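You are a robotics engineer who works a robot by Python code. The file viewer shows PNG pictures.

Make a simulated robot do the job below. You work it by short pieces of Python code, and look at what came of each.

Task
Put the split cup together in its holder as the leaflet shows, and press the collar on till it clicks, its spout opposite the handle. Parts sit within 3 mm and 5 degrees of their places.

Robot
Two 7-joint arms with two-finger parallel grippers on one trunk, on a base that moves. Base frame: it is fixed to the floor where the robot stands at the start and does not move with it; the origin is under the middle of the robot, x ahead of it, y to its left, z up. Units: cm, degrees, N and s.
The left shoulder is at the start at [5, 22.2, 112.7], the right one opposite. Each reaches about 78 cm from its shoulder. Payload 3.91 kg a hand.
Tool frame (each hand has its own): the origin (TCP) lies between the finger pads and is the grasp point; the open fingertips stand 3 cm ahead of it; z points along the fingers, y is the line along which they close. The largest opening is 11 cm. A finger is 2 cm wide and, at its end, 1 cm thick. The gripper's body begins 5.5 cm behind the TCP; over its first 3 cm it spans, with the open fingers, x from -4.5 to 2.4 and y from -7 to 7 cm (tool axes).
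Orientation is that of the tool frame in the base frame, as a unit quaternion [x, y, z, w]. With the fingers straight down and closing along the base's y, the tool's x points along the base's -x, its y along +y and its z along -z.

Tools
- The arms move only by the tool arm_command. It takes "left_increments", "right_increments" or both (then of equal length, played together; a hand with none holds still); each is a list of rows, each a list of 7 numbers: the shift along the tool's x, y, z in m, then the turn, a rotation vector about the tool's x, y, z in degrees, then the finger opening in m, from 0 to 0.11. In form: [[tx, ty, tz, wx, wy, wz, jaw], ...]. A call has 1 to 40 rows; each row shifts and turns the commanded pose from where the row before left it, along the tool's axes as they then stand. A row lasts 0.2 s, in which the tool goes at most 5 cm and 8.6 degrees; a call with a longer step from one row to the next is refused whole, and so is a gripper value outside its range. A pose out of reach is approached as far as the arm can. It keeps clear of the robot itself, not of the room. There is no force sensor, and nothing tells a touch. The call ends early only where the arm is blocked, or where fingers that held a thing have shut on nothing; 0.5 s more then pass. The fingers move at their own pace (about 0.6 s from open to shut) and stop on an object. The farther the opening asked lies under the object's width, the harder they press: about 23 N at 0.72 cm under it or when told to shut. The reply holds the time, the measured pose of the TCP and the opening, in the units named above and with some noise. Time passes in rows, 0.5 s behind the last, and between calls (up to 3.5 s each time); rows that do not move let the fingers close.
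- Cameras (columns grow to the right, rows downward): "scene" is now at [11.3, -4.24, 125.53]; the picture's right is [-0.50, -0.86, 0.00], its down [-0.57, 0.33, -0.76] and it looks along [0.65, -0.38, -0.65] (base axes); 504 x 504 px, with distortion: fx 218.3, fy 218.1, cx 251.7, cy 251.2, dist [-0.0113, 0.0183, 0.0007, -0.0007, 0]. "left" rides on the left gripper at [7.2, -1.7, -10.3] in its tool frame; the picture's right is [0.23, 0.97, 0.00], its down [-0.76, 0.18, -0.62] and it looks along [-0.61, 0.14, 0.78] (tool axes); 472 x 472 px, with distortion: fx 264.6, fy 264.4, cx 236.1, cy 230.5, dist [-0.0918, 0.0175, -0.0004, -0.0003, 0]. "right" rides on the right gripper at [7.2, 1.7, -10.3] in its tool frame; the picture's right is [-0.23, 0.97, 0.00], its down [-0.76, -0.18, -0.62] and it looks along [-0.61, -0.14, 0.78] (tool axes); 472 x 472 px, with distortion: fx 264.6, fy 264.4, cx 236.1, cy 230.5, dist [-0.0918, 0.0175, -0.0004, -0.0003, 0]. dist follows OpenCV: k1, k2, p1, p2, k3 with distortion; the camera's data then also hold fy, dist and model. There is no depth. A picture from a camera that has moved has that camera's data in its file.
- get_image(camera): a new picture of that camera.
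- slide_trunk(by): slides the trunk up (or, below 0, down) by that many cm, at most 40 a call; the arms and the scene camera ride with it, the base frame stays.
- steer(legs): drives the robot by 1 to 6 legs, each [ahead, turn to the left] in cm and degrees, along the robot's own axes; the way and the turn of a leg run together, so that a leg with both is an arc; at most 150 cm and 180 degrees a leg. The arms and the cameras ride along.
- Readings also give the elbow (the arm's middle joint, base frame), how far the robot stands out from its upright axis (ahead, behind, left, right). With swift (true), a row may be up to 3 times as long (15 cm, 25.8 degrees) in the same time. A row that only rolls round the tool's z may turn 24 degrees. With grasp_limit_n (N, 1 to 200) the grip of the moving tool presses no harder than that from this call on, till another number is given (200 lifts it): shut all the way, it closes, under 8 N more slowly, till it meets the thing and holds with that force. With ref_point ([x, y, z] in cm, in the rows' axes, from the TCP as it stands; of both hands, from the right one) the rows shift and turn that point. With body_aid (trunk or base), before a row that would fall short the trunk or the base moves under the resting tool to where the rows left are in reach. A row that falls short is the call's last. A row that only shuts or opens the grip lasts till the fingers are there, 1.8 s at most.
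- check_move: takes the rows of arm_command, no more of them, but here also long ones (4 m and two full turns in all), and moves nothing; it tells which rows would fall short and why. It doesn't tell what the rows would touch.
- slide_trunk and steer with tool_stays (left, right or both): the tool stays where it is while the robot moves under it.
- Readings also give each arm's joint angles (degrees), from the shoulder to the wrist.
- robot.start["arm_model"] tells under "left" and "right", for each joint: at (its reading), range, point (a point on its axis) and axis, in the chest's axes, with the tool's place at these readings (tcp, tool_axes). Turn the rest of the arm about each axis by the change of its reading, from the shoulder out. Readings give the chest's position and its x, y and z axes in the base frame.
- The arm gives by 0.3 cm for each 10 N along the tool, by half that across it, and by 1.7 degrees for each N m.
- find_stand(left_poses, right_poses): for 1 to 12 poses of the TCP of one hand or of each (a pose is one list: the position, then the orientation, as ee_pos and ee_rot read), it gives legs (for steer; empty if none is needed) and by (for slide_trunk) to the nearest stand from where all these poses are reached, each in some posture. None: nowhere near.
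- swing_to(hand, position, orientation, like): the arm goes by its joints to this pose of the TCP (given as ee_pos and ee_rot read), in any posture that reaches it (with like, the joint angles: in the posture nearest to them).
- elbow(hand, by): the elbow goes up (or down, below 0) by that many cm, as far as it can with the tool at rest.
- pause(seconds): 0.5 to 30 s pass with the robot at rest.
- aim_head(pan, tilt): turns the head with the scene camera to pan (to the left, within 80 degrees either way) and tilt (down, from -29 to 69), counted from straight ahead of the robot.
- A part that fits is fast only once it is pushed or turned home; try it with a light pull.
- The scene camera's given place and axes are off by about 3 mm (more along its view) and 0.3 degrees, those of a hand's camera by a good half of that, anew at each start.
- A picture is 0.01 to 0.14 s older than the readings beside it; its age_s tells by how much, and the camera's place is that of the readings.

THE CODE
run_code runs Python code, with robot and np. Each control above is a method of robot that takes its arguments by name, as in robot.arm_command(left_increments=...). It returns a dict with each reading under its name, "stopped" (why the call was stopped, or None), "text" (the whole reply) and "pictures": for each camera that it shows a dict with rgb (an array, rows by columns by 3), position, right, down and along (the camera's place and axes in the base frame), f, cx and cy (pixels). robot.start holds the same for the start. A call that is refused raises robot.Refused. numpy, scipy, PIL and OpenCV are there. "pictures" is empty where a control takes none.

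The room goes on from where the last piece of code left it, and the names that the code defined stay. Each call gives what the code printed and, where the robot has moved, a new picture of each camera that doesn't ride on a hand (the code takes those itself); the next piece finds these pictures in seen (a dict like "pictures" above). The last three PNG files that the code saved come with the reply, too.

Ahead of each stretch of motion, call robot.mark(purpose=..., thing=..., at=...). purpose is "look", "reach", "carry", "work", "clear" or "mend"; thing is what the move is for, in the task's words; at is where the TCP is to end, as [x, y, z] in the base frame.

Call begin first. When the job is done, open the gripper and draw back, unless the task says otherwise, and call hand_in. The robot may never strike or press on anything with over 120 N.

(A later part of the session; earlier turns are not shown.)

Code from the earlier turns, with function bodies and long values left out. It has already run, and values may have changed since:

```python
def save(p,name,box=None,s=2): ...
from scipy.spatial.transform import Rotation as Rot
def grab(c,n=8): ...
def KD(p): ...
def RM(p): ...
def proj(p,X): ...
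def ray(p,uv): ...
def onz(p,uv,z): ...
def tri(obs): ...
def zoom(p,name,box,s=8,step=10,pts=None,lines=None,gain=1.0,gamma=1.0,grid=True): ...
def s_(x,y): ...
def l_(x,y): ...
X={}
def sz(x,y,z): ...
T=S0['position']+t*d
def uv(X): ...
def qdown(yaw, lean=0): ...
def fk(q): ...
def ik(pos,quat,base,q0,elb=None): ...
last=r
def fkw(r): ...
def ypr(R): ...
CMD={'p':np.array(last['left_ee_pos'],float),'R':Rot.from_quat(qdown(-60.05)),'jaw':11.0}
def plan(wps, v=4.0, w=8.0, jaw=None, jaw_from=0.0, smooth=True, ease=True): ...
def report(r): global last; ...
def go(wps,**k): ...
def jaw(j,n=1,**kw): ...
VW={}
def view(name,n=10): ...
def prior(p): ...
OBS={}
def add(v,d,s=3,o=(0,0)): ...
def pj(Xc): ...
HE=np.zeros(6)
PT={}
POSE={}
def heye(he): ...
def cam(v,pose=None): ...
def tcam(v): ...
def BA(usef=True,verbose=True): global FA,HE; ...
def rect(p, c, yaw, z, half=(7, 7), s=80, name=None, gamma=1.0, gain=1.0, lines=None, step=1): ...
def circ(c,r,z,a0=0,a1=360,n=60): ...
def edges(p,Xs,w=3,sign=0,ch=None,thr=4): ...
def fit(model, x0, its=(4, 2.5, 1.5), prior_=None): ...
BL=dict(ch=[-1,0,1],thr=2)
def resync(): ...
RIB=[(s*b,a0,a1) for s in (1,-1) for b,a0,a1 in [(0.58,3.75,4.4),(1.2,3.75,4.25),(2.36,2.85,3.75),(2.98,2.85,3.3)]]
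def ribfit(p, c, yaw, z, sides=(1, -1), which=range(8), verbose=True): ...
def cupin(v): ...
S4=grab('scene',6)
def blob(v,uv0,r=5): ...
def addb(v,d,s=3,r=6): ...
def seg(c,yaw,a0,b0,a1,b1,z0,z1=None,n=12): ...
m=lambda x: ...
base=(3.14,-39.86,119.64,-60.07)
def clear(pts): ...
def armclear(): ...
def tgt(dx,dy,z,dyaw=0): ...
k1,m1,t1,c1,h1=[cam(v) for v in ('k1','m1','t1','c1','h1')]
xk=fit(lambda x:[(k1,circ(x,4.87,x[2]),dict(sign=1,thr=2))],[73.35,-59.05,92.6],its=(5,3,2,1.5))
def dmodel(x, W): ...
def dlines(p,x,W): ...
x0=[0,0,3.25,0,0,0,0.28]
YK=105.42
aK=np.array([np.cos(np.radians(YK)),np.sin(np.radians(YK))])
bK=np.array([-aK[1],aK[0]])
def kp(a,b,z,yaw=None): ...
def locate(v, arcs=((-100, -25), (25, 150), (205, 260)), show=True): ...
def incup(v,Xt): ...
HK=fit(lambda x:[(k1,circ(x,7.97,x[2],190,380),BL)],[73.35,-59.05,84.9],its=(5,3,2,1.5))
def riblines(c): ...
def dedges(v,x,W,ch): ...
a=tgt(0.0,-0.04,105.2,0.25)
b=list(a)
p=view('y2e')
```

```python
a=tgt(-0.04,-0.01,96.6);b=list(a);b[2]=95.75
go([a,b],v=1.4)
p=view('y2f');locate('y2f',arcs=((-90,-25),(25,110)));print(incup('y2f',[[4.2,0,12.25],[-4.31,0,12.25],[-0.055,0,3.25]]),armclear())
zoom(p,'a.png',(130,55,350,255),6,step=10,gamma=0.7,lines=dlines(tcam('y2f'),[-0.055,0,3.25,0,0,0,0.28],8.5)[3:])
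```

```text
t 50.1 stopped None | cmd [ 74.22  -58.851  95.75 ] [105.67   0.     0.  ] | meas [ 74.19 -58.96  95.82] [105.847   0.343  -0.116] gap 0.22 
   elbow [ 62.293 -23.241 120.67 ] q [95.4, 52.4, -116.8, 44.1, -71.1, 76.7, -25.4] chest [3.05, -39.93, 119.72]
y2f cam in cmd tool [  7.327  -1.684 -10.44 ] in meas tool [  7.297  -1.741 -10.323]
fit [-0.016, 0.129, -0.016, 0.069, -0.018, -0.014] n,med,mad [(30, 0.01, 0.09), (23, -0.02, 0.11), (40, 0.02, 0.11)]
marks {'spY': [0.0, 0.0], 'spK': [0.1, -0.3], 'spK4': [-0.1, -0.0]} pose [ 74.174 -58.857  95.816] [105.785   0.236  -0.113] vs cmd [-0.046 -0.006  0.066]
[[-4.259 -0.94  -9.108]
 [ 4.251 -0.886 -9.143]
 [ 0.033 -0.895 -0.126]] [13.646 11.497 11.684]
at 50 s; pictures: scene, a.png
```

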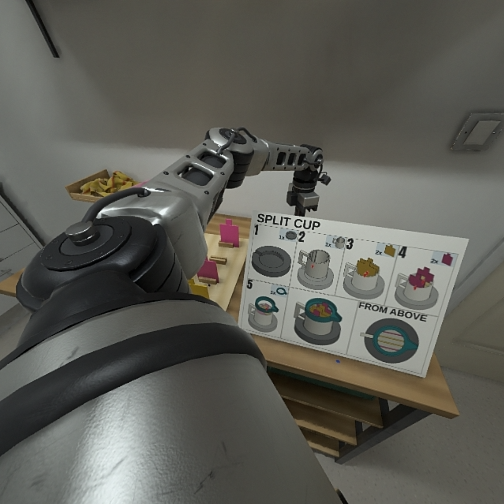

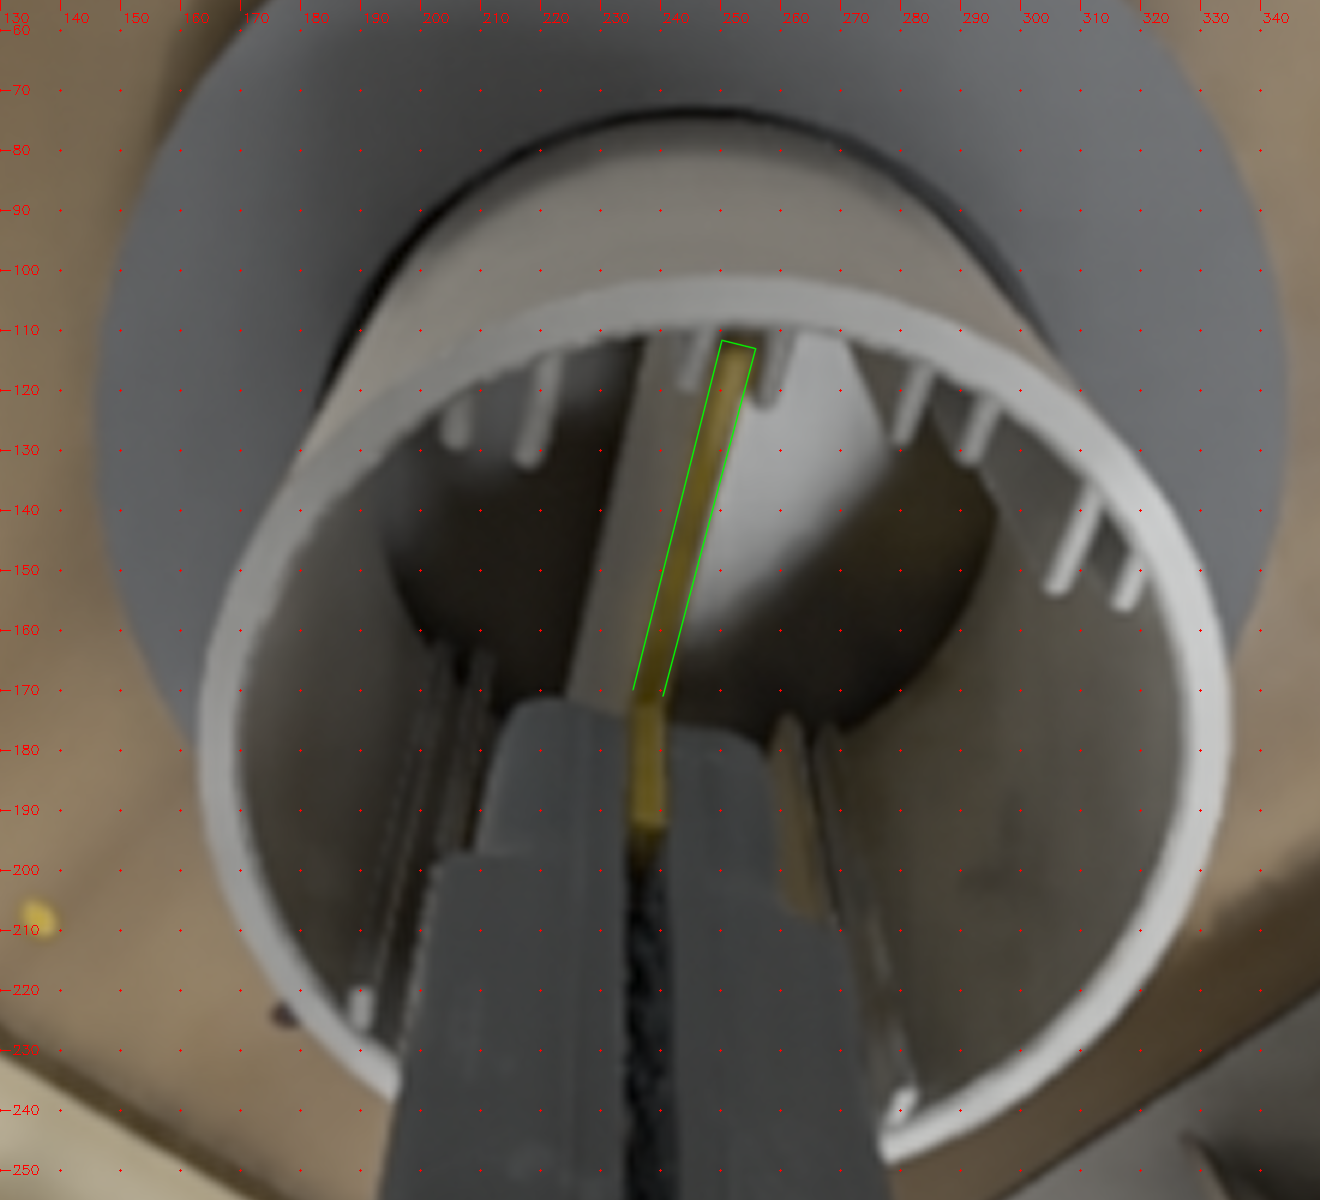

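```python
robot.mark(purpose='clear',thing='first yellow divider',at=[74.2,-58.85,99.5])
jaw(1.0)
go([tgt(0,0,99.5)],v=2.5)
p=view('k2');locate('k2',arcs=((-100,-25),(25,110)))
zoom(p,'a.png',(130,55,350,255),6,step=10,gamma=0.7,lines=riblines(cam('k2')))
t,R=POSE['h2'];n=R.apply([0,1,0])
for q in [(298.7,159.5),(294.5,165.8),(291.5,153),(288,161),(293,151)]:
    d=ray(S4,q)[0];s=((t+R.apply([0,-1.7,0])-S4['position'])@n)/(d@n);print(R.inv().apply(S4['position']+s*d-t))
print(uv([PT['leafback'],T,X['leafBL']]),uv([[50.21,-28.18,95],[58.8,-30.1,95]]))
```

```text
t 51.0 stopped None | cmd [ 74.22  -58.851  95.75 ] [105.67   0.     0.  ] | meas [ 74.2  -58.96  95.81] [105.847   0.343  -0.116] gap 1.01 
   elbow [ 62.293 -23.241 120.67 ] q [95.4, 52.4, -116.7, 44.1, -71.2, 76.8, -25.4] chest [3.06, -39.92, 119.72]
t 52.0 stopped None | cmd [ 74.22  -58.851  99.5  ] [105.67   0.     0.  ] | meas [ 74.08 -58.96  99.44] [105.687   0.343  -0.116] gap 1.01 
   elbow [ 62.312 -22.779 122.34 ] q [100.2, 53.3, -116.4, 45.7, -72.8, 81.1, -24.5] chest [3.06, -39.93, 119.71]
k2 cam in cmd tool [  7.216  -1.549 -10.3  ] in meas tool [  7.211  -1.732 -10.313]
fit [0.001, 0.08, 0.006, 0.041, 0.015, -0.002] n,med,mad [(30, -0.01, 0.09), (21, 0.0, 0.1), (40, -0.0, 0.1)]
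marks {'spY': [-0.1, 0.2], 'spK': [0.1, -0.1], 'spM2': [-0.1, 0.1], 'spK4': [0.0, -0.1]} pose [ 74.101 -58.89   99.487] [105.719   0.295  -0.149] vs cmd [-0.118 -0.04  -0.013]
[  9.617  -1.7   -11.051]
[ 8.598 -1.7   -9.367]
[  7.266  -1.7   -12.908]
[  6.495  -1.7   -10.82 ]
[  7.635  -1.7   -13.408]
[[ 70.916 -27.082  82.218]
 [ 66.888 -26.932 108.298]
 [ 51.565 -26.75   82.643]] [[ 55.842 -14.03   95.   ]
 [ 64.635 -13.63   95.   ]]
at 52 s; pictures: scene, a.png
```

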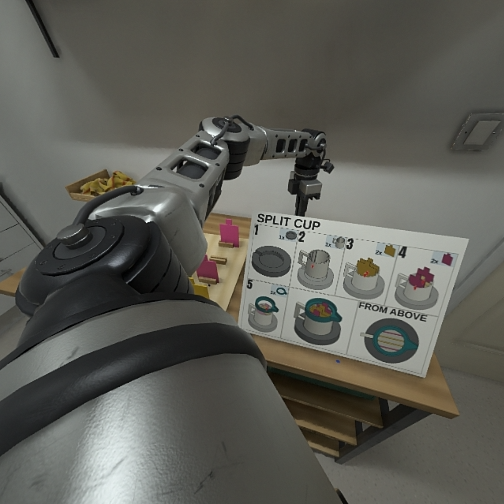

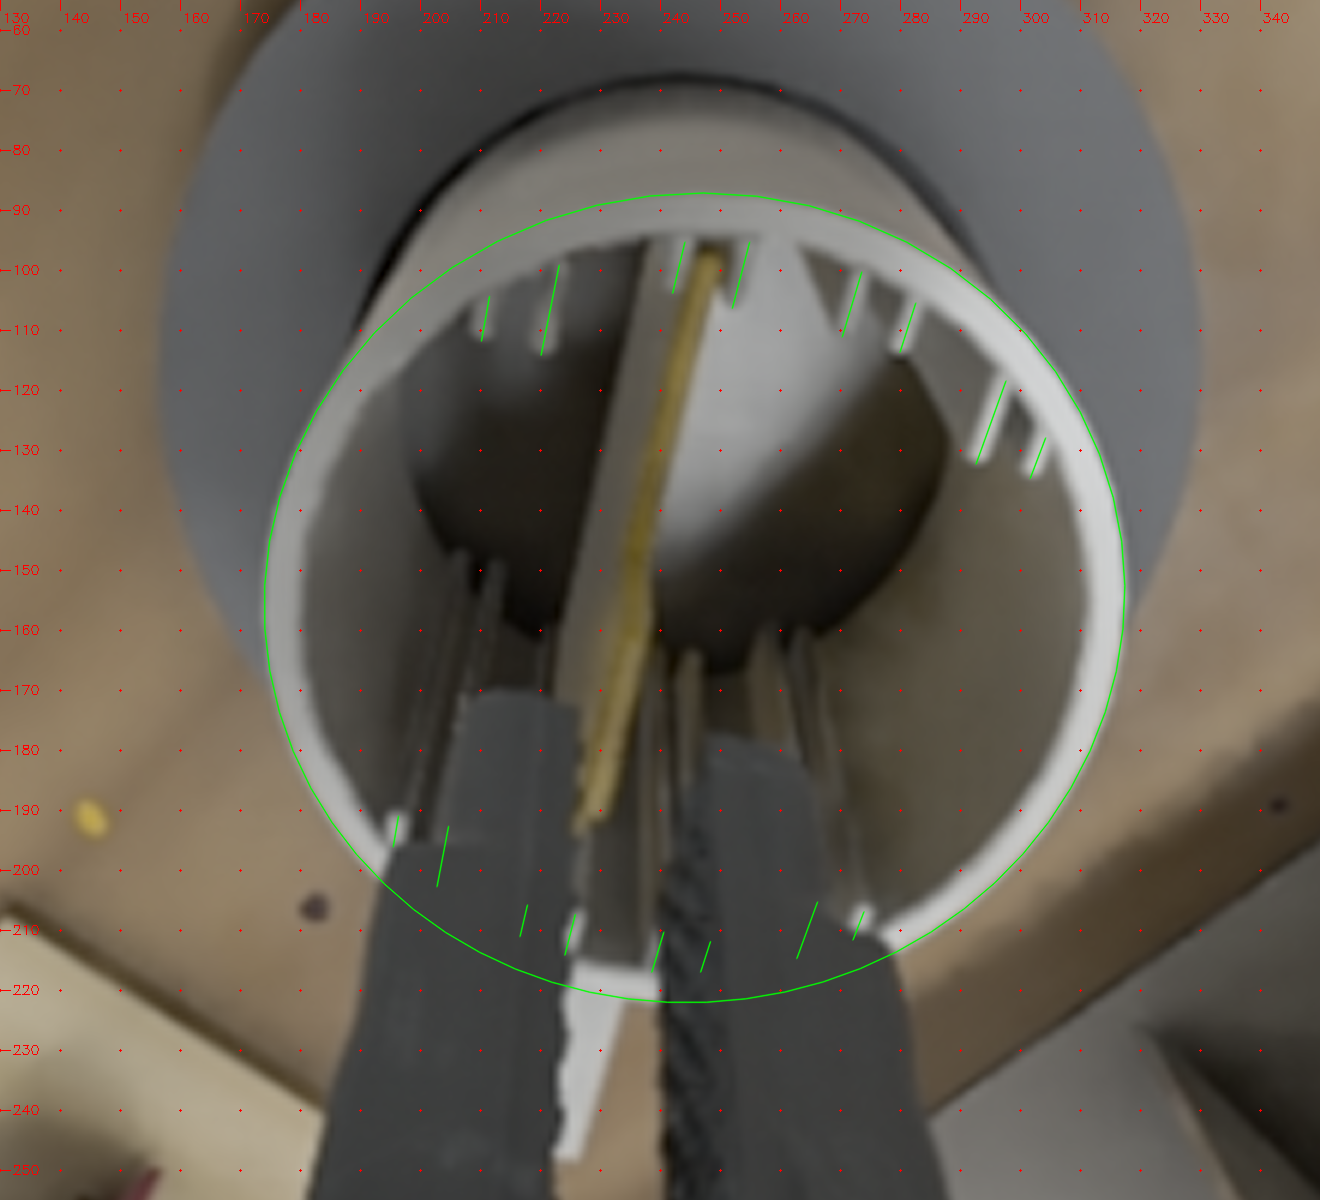

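```python
from scipy.spatial import cKDTree
BLc=np.array([42.9,-39.3,82.2]);ev=np.array([46.37,-83.52,108.3])-T
LEAF=cKDTree(np.array([BLc+(T-BLc)*s+ev*t for s in np.linspace(0,1,40) for t in np.linspace(0,1,50)]))
def box(x0,x1,y0,y1,z0,z1): return np.array(np.meshgrid(np.linspace(x0,x1,6),np.linspace(y0,y1,10),np.linspace(z0,z1,8))).reshape(3,-1).T
HAND=np.r_[box(-4.8,2.6,-7.5,7.5,-9.5,-5.5),box(-4,4,-4,4,-22,-9),box(4,9.8,-4,0.5,-13.5,-9.3),box(-1,1,-3,3,-5,3)]
def leafclear(wps,extra=None,**k):
    H=HAND if extra is None else np.r_[HAND,extra]
    return [round(float(LEAF.query(p+R.apply(H))[0].min()),1) for p,R,j in plan(wps,**k)[1]]
CMD['p']=CMD['p']+[-0.06,-0.02,0.01]
CMD['R']=Rot.from_euler('ZYX',[ypr(CMD['R'])[0],0.25,-0.1],degrees=True)*Rot.from_quat([0,1,0,0])
W=[[71.5,-44,100.5,92],[63,-31,100.5,80],[50.21,-28.18,98.3,77.9]]
cl=leafclear(W,v=4.2,w=7);print(cl);assert min(cl)>3
robot.mark(purpose='reach',thing='second yellow divider',at=[50.21,-28.18,95.0])
go(W,v=4.2,w=7,jaw=3.0)
p=view('y1a');zoom(p,'a.png',(0,0,472,330),3,step=50)
def outline(w,zt,dx=0,dy=0,dyb=None):
    dyb=dy if dyb is None else dyb;f=lambda h:dy+(dyb-dy)*h/9
    return [[dx+a,f(h),zt+h] for a,h in [(w,0),(1.1,0),(1.1,-2.2),(-1.1,-2.2),(-1.1,0),(-w,0),(-w,9),(w,9),(w,0)]]
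print(prior(p)[0])
zoom(p,'b.png',(170,50,290,240),6,step=10,gamma=0.7,lines=[proj(tcam('y1a'),outline(4.26,prior(p)[0][2]-91.8))])
```

```text
[10.7, 9.2, 7.5, 6.7, 5.5, 5.3, 7.5, 5.0, 4.4, 4.4, 5.4, 6.2]
t 54.7 stopped None | cmd [ 50.21 -28.18  98.3 ] [77.9  0.   0. ] | meas [ 50.17 -28.17  98.47] [78.232 -0.25  -0.056] gap 3.01 
   elbow [ 33.62    4.067 116.02 ] q [99.8, 137.3, -99.1, 135.5, -96.9, 93.7, -43.2] chest [3.21, -39.92, 119.74]
y1a cam in cmd tool [  7.41   -1.834 -10.41 ] in meas tool [  7.378  -1.842 -10.271]
[ 50.248 -28.286  98.445]
at 55 s; pictures: scene, a.png, b.png
```

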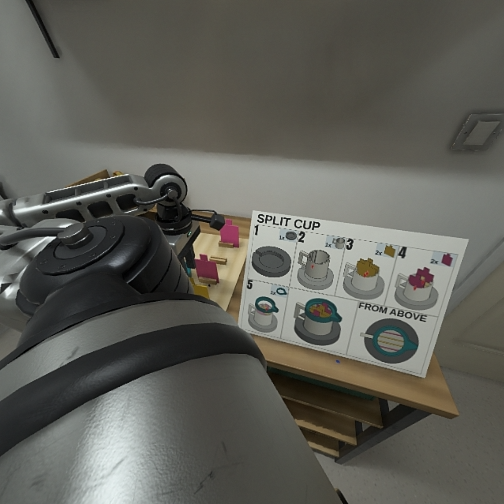

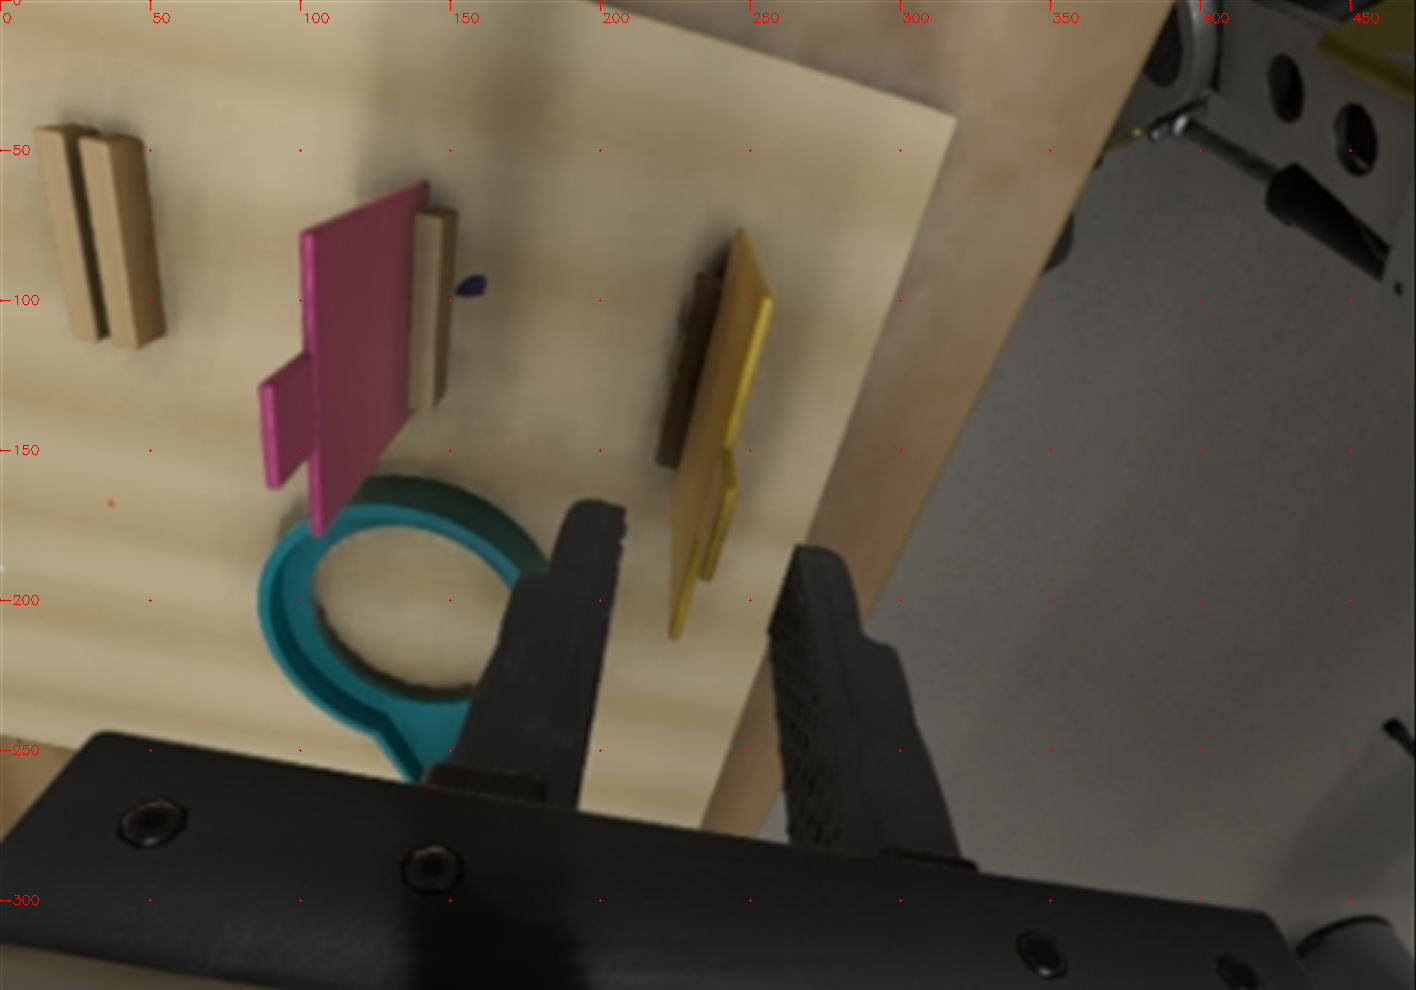

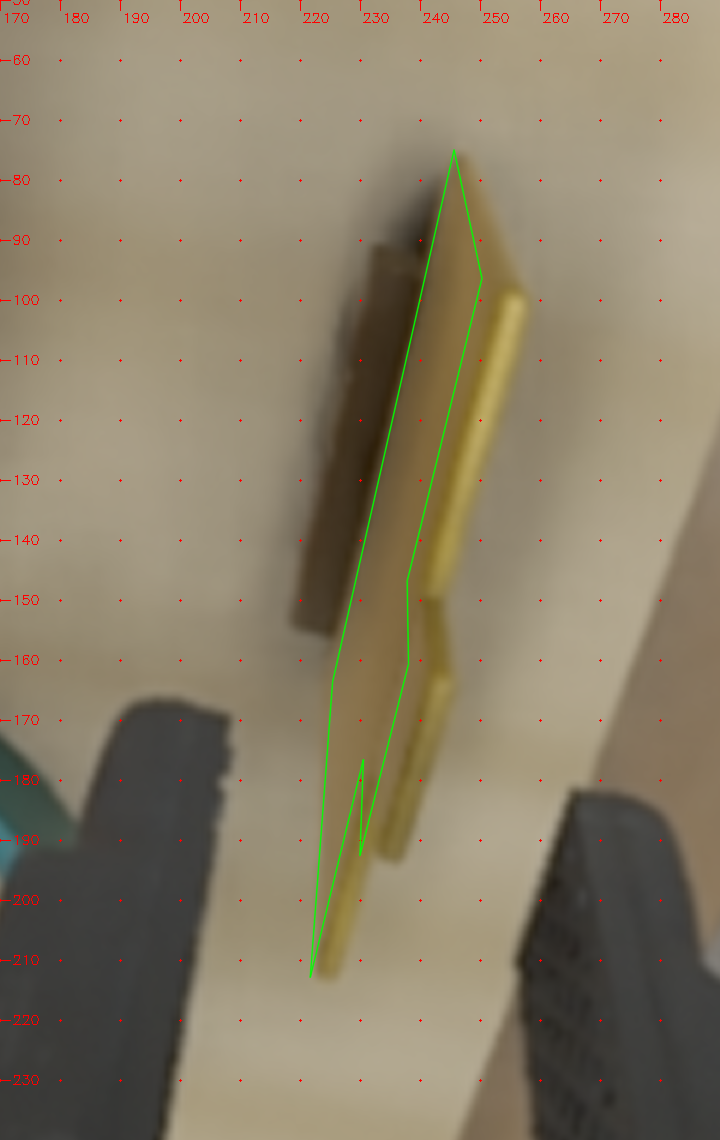

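```python
go([tgt(0.0,0.07,94.9,-0.5)],v=1.8)
jaw(0,n=2)
p=view('y1b');assert 0.12<last['left_finger_gap']<0.35
robot.mark(purpose='carry',thing='second yellow divider',at=kp(0,0.885,95.8)[:3])
W=[tgt(0,0,99),[54,-28.5,107.4,78],[63.5,-32,108,82],[70.3,-47,108,98],kp(1.5,0.885,107.3),kp(0.0,0.885,105.6)]
cl=leafclear(W,extra=box(-4.3,4.3,-.1,.1,3,12.3),v=3.4,w=6);print(cl);assert min(cl)>3
go(W,v=3.4,w=6)
p=view('y1d');locate('y1d')
print(incup('y1d',[[4.25,0,12.25],[0,0,12.25],[-4.25,0,12.25],[0,0,3.25]]),armclear())
dedges('y1d',[0,0,3.25,0,0,0,0.24],8.5,[1,0,-1])
zoom(p,'a.png',(155,55,305,205),8,step=10,gamma=0.7)
zoom(p,'b.png',(155,55,305,205),8,step=10,gamma=0.7,lines=riblines(cam('y1d'))+dlines(tcam('y1d'),[0,0,3.25,0,0,0,0.24],8.5))
```

```text
t 55.8 stopped None | cmd [ 50.142 -28.165  94.9  ] [77.4  0.   0. ] | meas [ 50.25 -28.25  95.07] [77.248 -0.143  0.179] gap 3.01 
   elbow [ 33.517   4.101 115.83 ] q [98.7, 137.2, -106.5, 134.3, -102.0, 87.3, -44.4] chest [3.22, -39.92, 119.73]
t 56.5 stopped None | cmd [ 50.142 -28.165  94.9  ] [77.4  0.   0. ] | meas [ 50.24 -28.24  95.05] [77.248 -0.143  0.179] gap 0.19 
   elbow [ 33.683   4.291 116.04 ] q [98.7, 137.2, -106.6, 134.3, -102.0, 87.3, -44.4] chest [3.22, -39.92, 119.73]
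y1b cam in cmd tool [  7.227  -1.839 -10.38 ] in meas tool [  7.146  -1.714 -10.253]
[5.6, 7.0, 8.0, 8.9, 9.3, 9.3, 9.4, 9.5, 7.8, 6.3, 6.6, 6.9, 7.3, 8.3, 9.2, 10.1, 10.2]
t 60.3 stopped None | cmd [ 72.461 -59.32  105.6  ] [105.42   0.     0.  ] | meas [ 72.61 -59.42 105.51] [105.436  -0.321  -0.044] gap 0.19 
   elbow [ 62.552 -22.134 119.42 ] q [85.4, 54.6, -68.3, 50.4, -103.8, 102.2, -20.6] chest [3.08, -39.93, 119.82]
y1d cam in cmd tool [  7.484  -1.824 -10.25 ] in meas tool [  7.291  -1.713 -10.38 ]
fit [-0.026, 0.098, -0.004, 0.032, 0.022, 0.016] n,med,mad [(30, 0.01, 0.1), (29, 0.01, 0.1), (25, -0.01, 0.09), (40, -0.0, 0.09)]
marks {'spY': [0.0, 0.4], 'spK': [0.1, 0.0], 'spM2': [-0.0, 0.0], 'spK4': [0.0, 0.3]} pose [ 72.559 -59.374 105.547] [105.509  -0.307   0.004] vs cmd [ 0.098 -0.054 -0.053]
[[-4.262  0.8    0.582]
 [-0.012  0.806  0.605]
 [ 4.238  0.813  0.628]
 [-0.061  0.806  9.605]] [12.574 11.762 12.776]
bot- [-0.02, -0.04, -0.04, -0.04, -0.04, -0.06, -0.09, -0.04, -0.03, -0.02, -0.01, 0.01, -0.0, 0.02, 0.01, -0.01]
side+ [0.02, 0.03, 0.02, 0.03, 0.05, 0.06, 0.06, 0.06, 0.05, 0.05, 0.05, 0.06, 0.06, 0.05, 0.05, 0.05]
top+ [0.04, 0.04, 0.04, 0.06, 0.07, 0.02, 0.03, 0.03, 0.02, 0.01, 0.01, 0.01, 0.02, 0.01, 0.01, 0.01]
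at 60 s; pictures: scene, a.png, b.png
```

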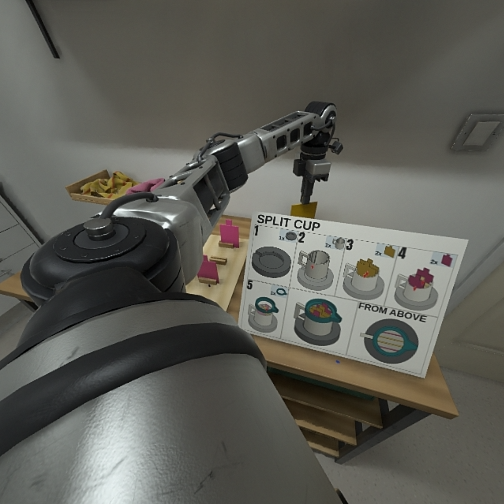

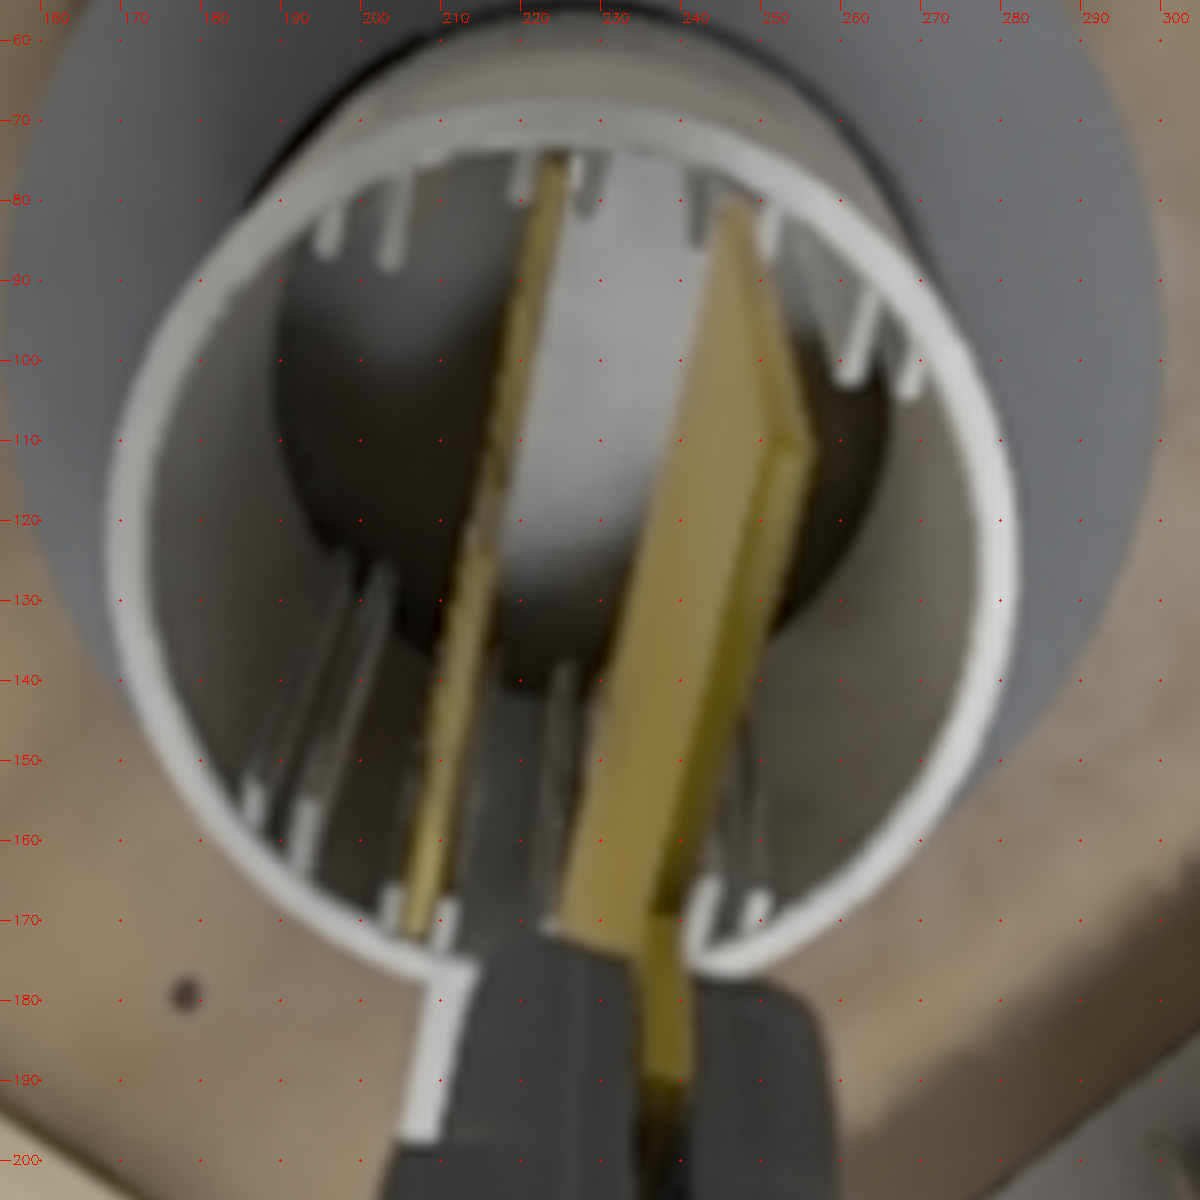

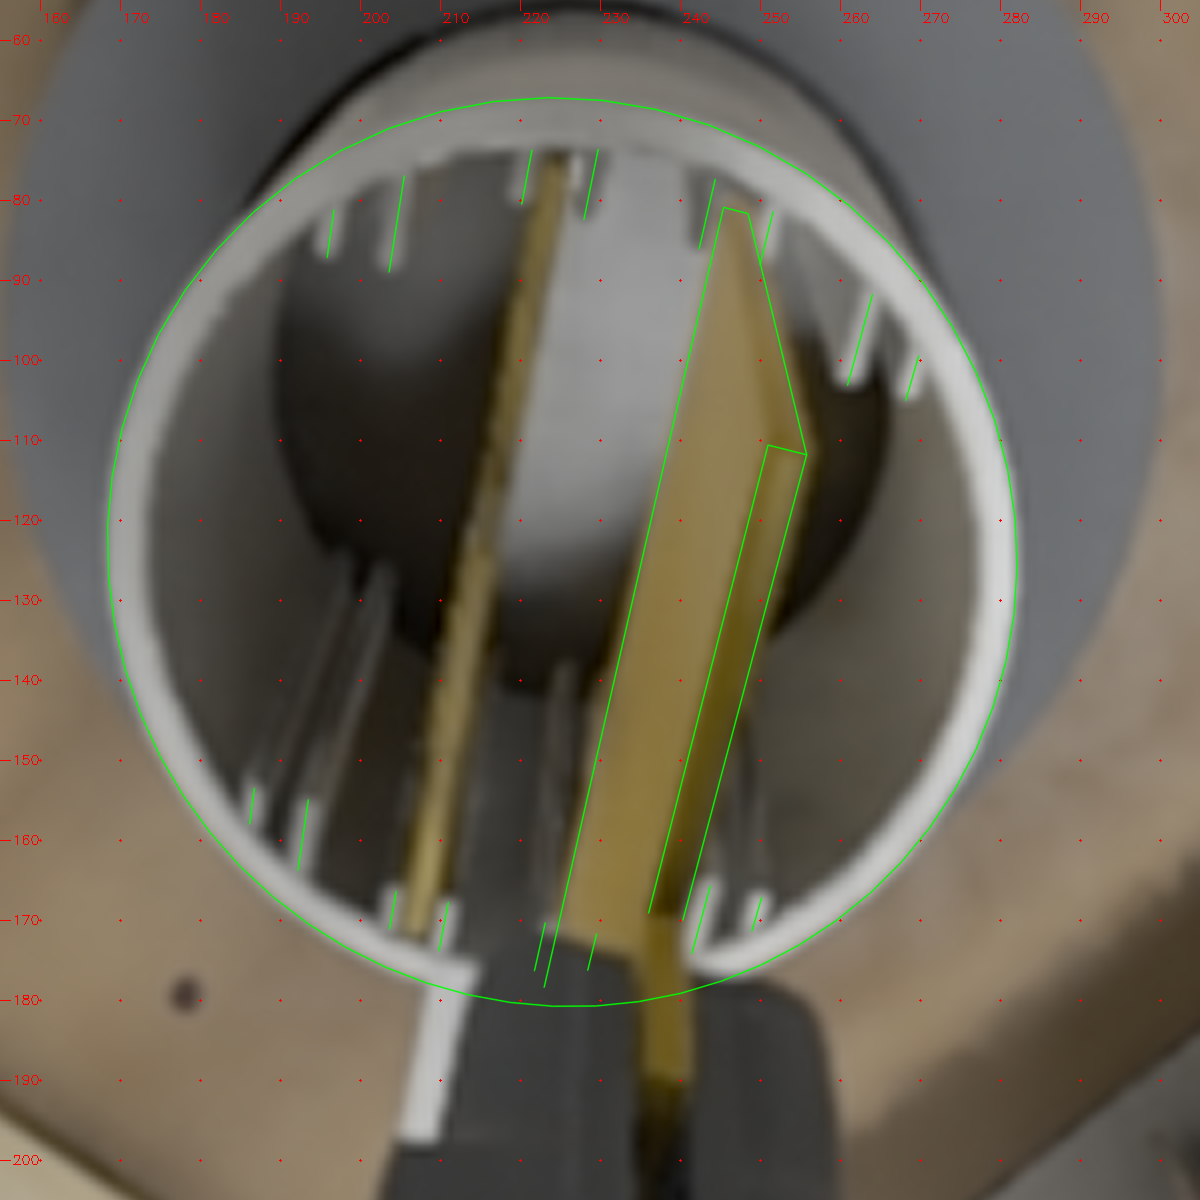

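```python
a=tgt(-0.06,0.08,105.2,0.1);b=list(a);b[2]=103.8
go([a,b],v=0.5)
p=view('y1e');locate('y1e');print(incup('y1e',[[4.3,0,12.25],[-4.2,0,12.25],[0.05,0,3.25]]))
dedges('y1e',[0.05,0,3.25,0,0,0,0.24],8.5,[1,0,-1])
zoom(p,'a.png',(155,55,305,205),8,step=10,gamma=0.7)
for e in (114.5,116,117):
    q,err,pts=ik(kp(0,0.885,95.8)[:3],qdown(105.5),base,np.array(last['left_joint angles']),elb=e);print(e,clear(pts))
```

```text
t 61.6 stopped None | cmd [ 72.368 -59.283 103.8  ] [105.52   0.     0.  ] | meas [ 72.43 -59.33 103.89] [105.436  -0.321  -0.044] gap 0.19 
   elbow [ 62.461 -21.609 118.39 ] q [83.0, 55.3, -68.3, 51.8, -103.2, 100.2, -19.9] chest [3.08, -39.94, 119.82]
y1e cam in cmd tool [  7.441  -1.692 -10.3  ] in meas tool [  7.32   -1.664 -10.25 ]
fit [0.014, 0.092, -0.008, 0.002, 0.047, 0.005] n,med,mad [(30, 0.0, 0.1), (29, -0.0, 0.1), (18, 0.0, 0.05), (40, -0.0, 0.1)]
marks {'spY': [-0.1, 0.3], 'spK': [0.1, -0.0], 'spM2': [-0.0, 0.0], 'spK4': [-0.0, 0.0]} pose [ 72.414 -59.325 103.836] [105.484  -0.305   0.014] vs cmd [ 0.046 -0.041  0.036]
[[-4.227  0.93  -1.129]
 [ 4.273  0.94  -1.084]
 [-0.025  0.933  7.893]]
bot- [-0.04, -0.05, -0.04, -0.06, -0.03, -0.03, -0.05, -0.05, -0.03, -0.02, -0.01, -0.0, 0.01, -0.0, -0.01, -0.02]
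side+ [0.02, 0.02, 0.0, 0.0, 0.0, 0.01, 0.02, 0.01, 0.02, 0.02, 0.02, 0.01, 0.01, 0.01, 0.01, 0.01]
top+ [0.03, 0.04, 0.04, 0.04, 0.04, 0.04, 0.06, 0.02, 0.02, 0.01, 0.01, 0.01, 0.01, -0.01, 0.0, 0.0]
114.5 [9.592 6.492 6.911]
116 [10.623  7.726  8.017]
117 [11.323  8.517  8.743]
at 62 s; pictures: scene, a.png
```

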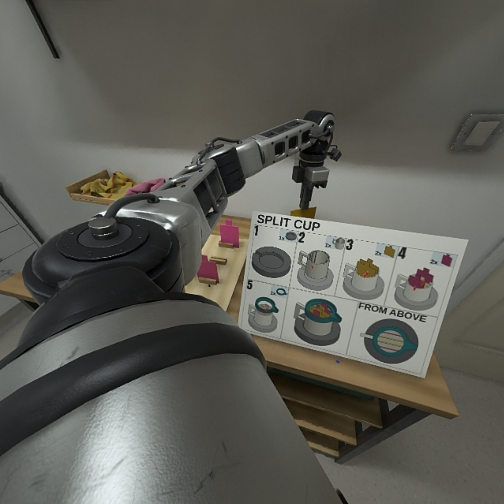

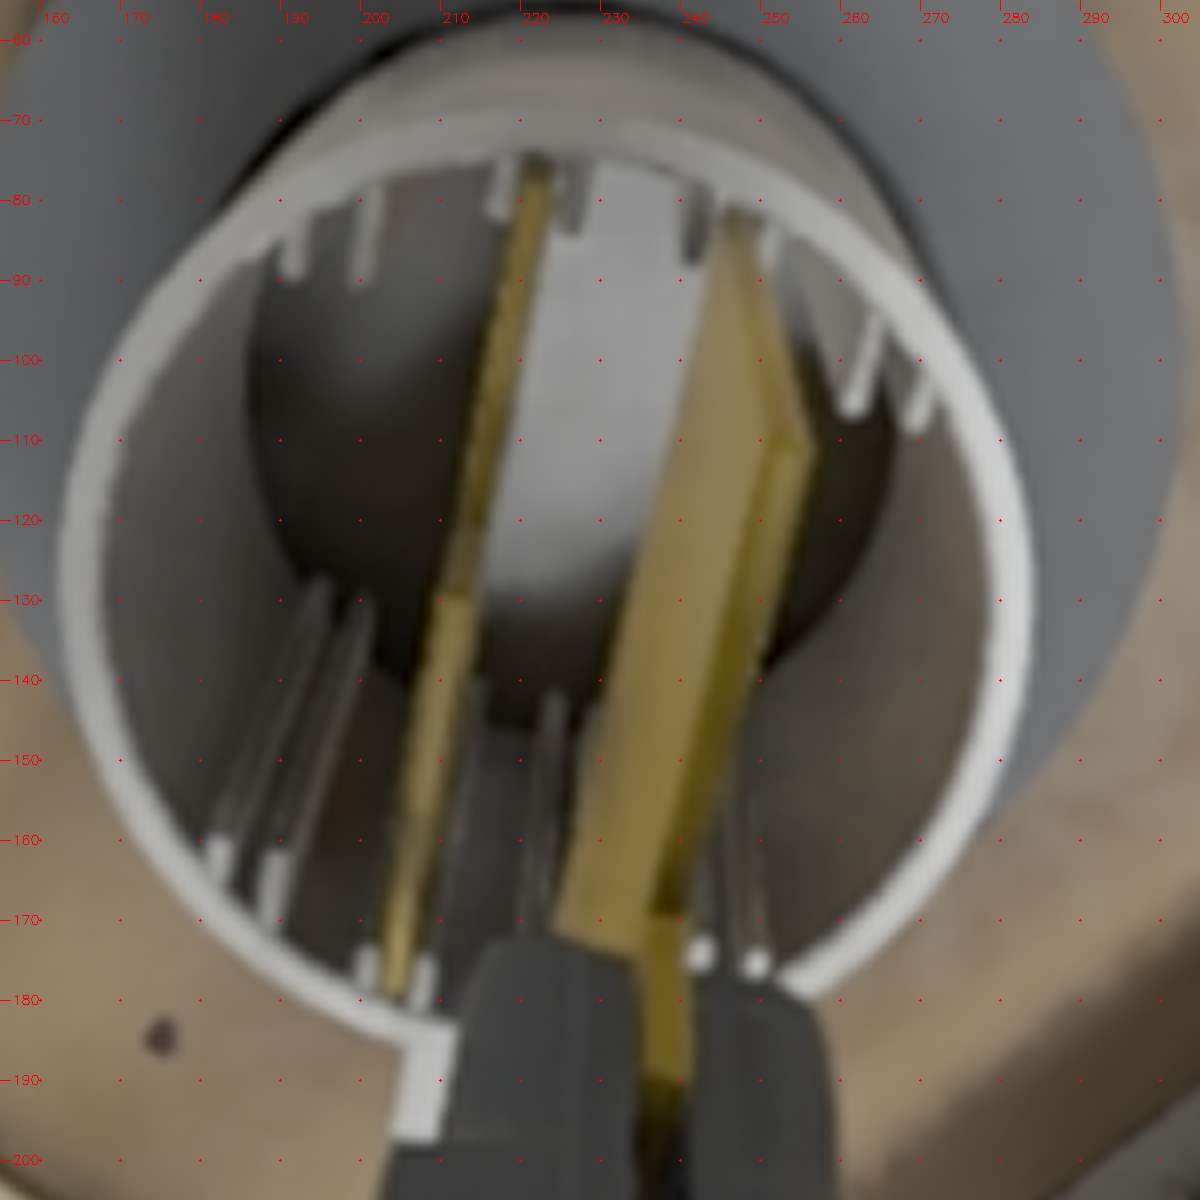

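```python
r=robot.elbow(hand='left',by=4);report(r)
a=tgt(0,-0.04,96.6);b=list(a);b[2]=95.75
go([a,b],v=1.4)
p=view('y1f');locate('y1f',arcs=((-90,-25),(25,110)));print(incup('y1f',[[4.3,0,12.25],[-4.2,0,12.25],[0.05,0,3.25]]),armclear())
zoom(p,'a.png',(110,55,330,255),6,step=10,gamma=0.7,lines=dlines(tcam('y1f'),[0.03,0,3.25,0,0,0,0.28],8.5)[3:])
```

```text
t 62.9 stopped None | cmd [ 72.368 -59.283 103.8  ] [105.52   0.     0.  ] | meas [ 72.35 -59.31 103.71] [105.436  -0.321  -0.044] gap 0.19 
   elbow [ 61.869 -21.604 122.32 ] q [100.2, 56.0, -102.5, 51.6, -83.1, 90.6, -19.4] chest [3.13, -39.84, 119.53]
t 64.6 stopped None | cmd [ 72.407 -59.273  95.75 ] [105.52   0.     0.  ] | meas [ 72.34 -59.33  95.82] [105.436  -0.161  -0.022] gap 0.19 
   elbow [ 62.51  -21.752 119.17 ] q [90.2, 55.9, -102.4, 51.2, -82.3, 80.9, -19.7] chest [3.12, -39.84, 119.53]
y1f cam in cmd tool [  7.284  -1.686 -10.24 ] in meas tool [  7.215  -1.78  -10.19 ]
fit [0.063, 0.058, 0.094, -0.023, 0.16, 0.034] n,med,mad [(30, 0.01, 0.1), (25, -0.1, 0.1), (40, 0.0, 0.1)]
marks {'spY': [-0.0, 0.2], 'spK': [0.5, -0.8], 'spM2': [-0.4, -0.0], 'spK4': [-0.4, -0.3]} pose [ 72.467 -59.203  95.848] [105.521  -0.299   0.157] vs cmd [0.06  0.07  0.098]
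[[-4.125  0.875 -9.117]
 [ 4.375  0.89  -9.072]
 [ 0.078  0.858 -0.095]] [12.952 10.248 10.359]
at 65 s; pictures: scene, a.png
```

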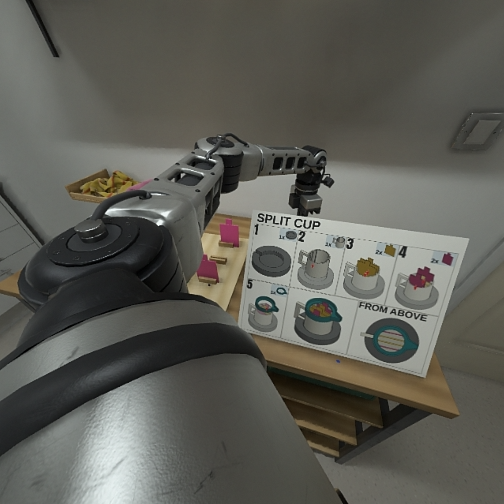

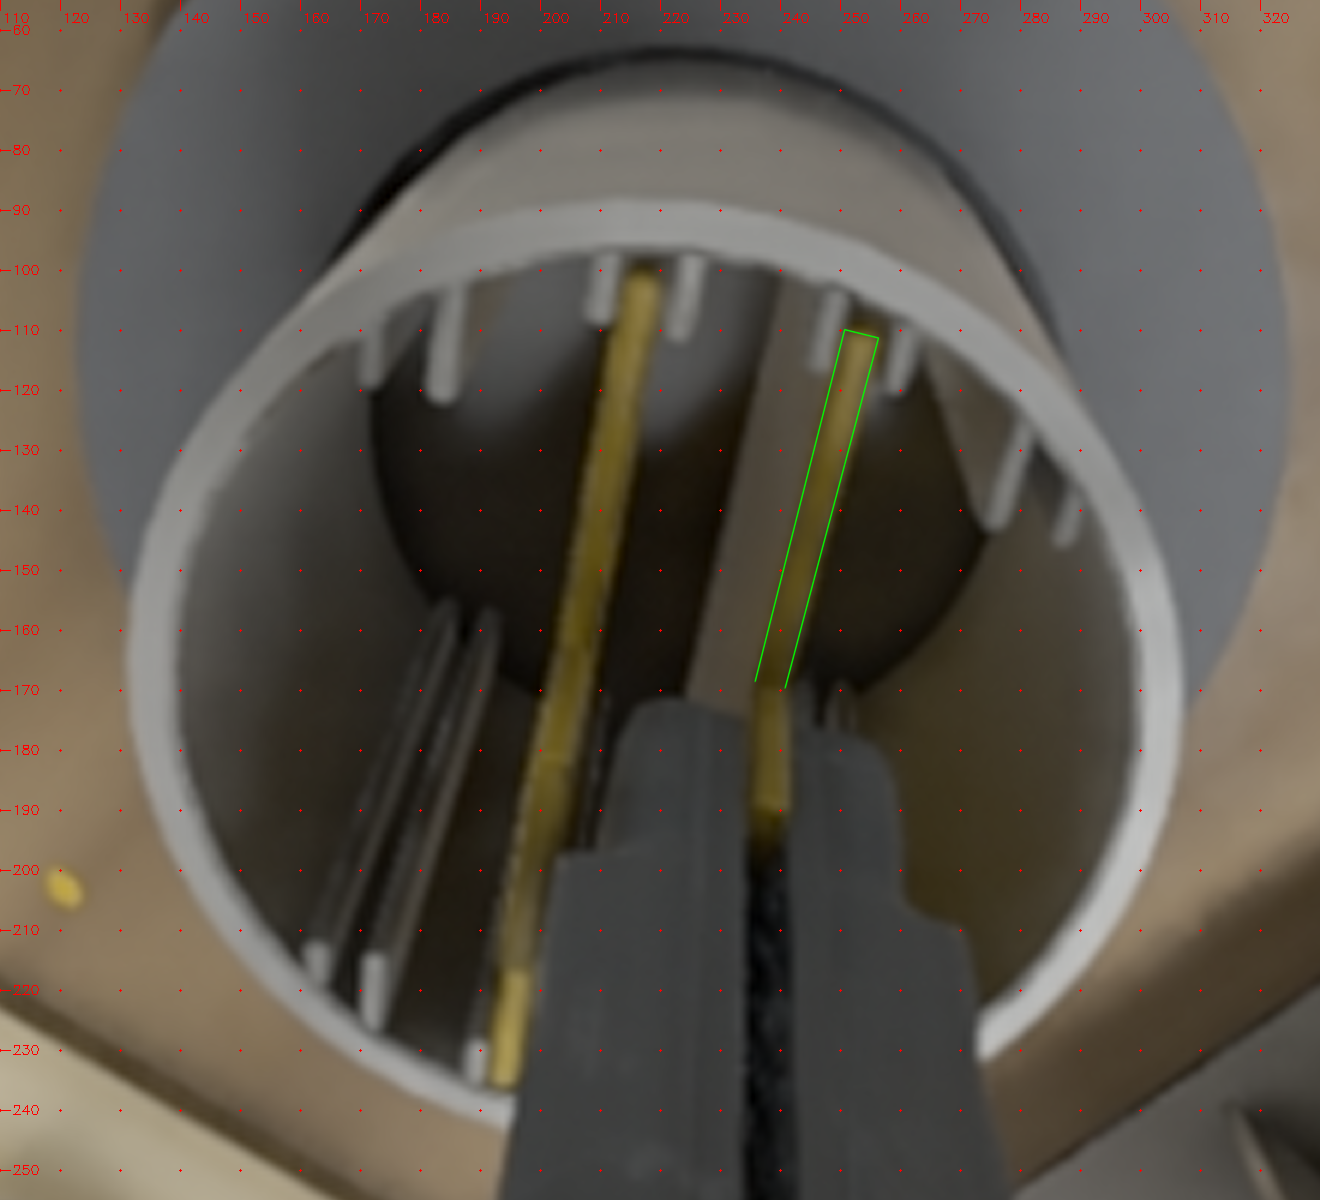

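```python
robot.mark(purpose='clear',thing='second yellow divider',at=tgt(0,0,99.5)[:3])
jaw(1.24)
go([tgt(0,0,99.5)],v=2.5)
p=view('k3');locate('k3',arcs=())
def recup(v,arcs=((-110,-20),(20,130))):
    c=cam(v);x=fit(lambda x:[(c,circ(x,4.87,xk[2],YK+180+a0,YK+180+a1,30),dict(sign=1,thr=2)) for a0,a1 in arcs],xk[:2],its=(2,1.5))
    print('cup shift a,b',(x-xk[:2])@aK,(x-xk[:2])@bK);ribfit(c,x,YK,xk[2]-0.08);return x
xn=recup('k3')
zoom(p,'a.png',(120,45,340,245),6,step=10,gamma=0.7,lines=riblines(cam('k3')))
bR=onz(cam('y2a'),OBS['P2botR']['y2a'],82.8)[0];dT=np.array([np.cos(np.radians(77.5)),np.sin(np.radians(77.5)),0]);nT=np.array([dT[1],-dT[0],0])
top=(PT['P2topR']+PT['P2topL'])/2;foot=top+nT*((bR-top)@nT+0.12);print(top,foot)
robot.mark(purpose='reach',thing='first pink divider',at=[foot[0],foot[1],95.0])
go([[74.5,-45,99.8,88],[foot[0],foot[1],98.3,77.5]],v=4.2,w=7,jaw=3.0)
p=view('p2a');print(prior(p)[0])
zoom(p,'b.png',(170,50,290,240),6,step=10,gamma=0.7,lines=[proj(tcam('p2a'),outline(3.38,prior(p)[0][2]-91.8))])
```

```text
t 65.2 stopped None | cmd [ 72.407 -59.273  95.75 ] [105.52   0.     0.  ] | meas [ 72.35 -59.27  95.71] [105.436  -0.321  -0.044] gap 1.19 
   elbow [ 62.51  -21.752 119.17 ] q [90.2, 55.9, -102.4, 51.3, -82.3, 80.8, -19.7] chest [3.13, -39.84, 119.53]
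t 66.2 stopped None | cmd [ 72.407 -59.273  99.5  ] [105.52   0.     0.  ] | meas [ 72.33 -59.3   99.45] [105.436  -0.161  -0.022] gap 1.19 
   elbow [ 61.975 -21.078 120.46 ] q [94.6, 56.5, -101.5, 52.4, -83.4, 85.7, -19.1] chest [3.13, -39.84, 119.53]
k3 cam in cmd tool [  7.271  -1.751 -10.25 ] in meas tool [  7.234  -1.847 -10.32 ]
fit [-0.02, 0.041, 0.092, 0.06, -0.039, 0.012] n,med,mad [(40, 0.0, 0.09)]
marks {'spY': [0.1, 0.1], 'spK': [-0.3, 0.2], 'spM2': [-0.1, -0.0], 'spK4': [-0.1, -0.1]} pose [ 72.374 -59.26   99.587] [105.484  -0.266  -0.061] vs cmd [-0.033  0.013  0.087]
fit [73.434, -59.059] n,med,mad [(30, 0.04, 0.08), (29, 0.06, 0.07)]
cup shift a,b -0.007212552653937076 -0.12159307358326828
side 1 [-0.125, 0.043, -0.012, 0.198, -0.17, -0.06, 0.013, 0.013] median 0.0
side -1 [-0.01, 0.008, -0.003, -0.015, 0.008, -0.04, -0.01, 0.008] median -0.006
[ 76.691 -35.612  91.689] [ 76.183 -35.5    91.689]
t 68.1 stopped None | cmd [ 76.183 -35.5    98.3  ] [77.5  0.   0. ] | meas [ 76.2  -35.54  98.35] [77.499 -0.25  -0.054] gap 3.0 
   elbow [ 55.113  -5.741 119.13 ] q [94.6, 89.5, -99.3, 65.7, -88.3, 85.8, -66.4] chest [3.12, -39.84, 119.53]
p2a cam in cmd tool [  7.276  -1.599 -10.24 ] in meas tool [  7.196  -1.584 -10.22 ]
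[ 76.162 -35.507  98.309]
at 68 s; pictures: scene, a.png, b.png
```

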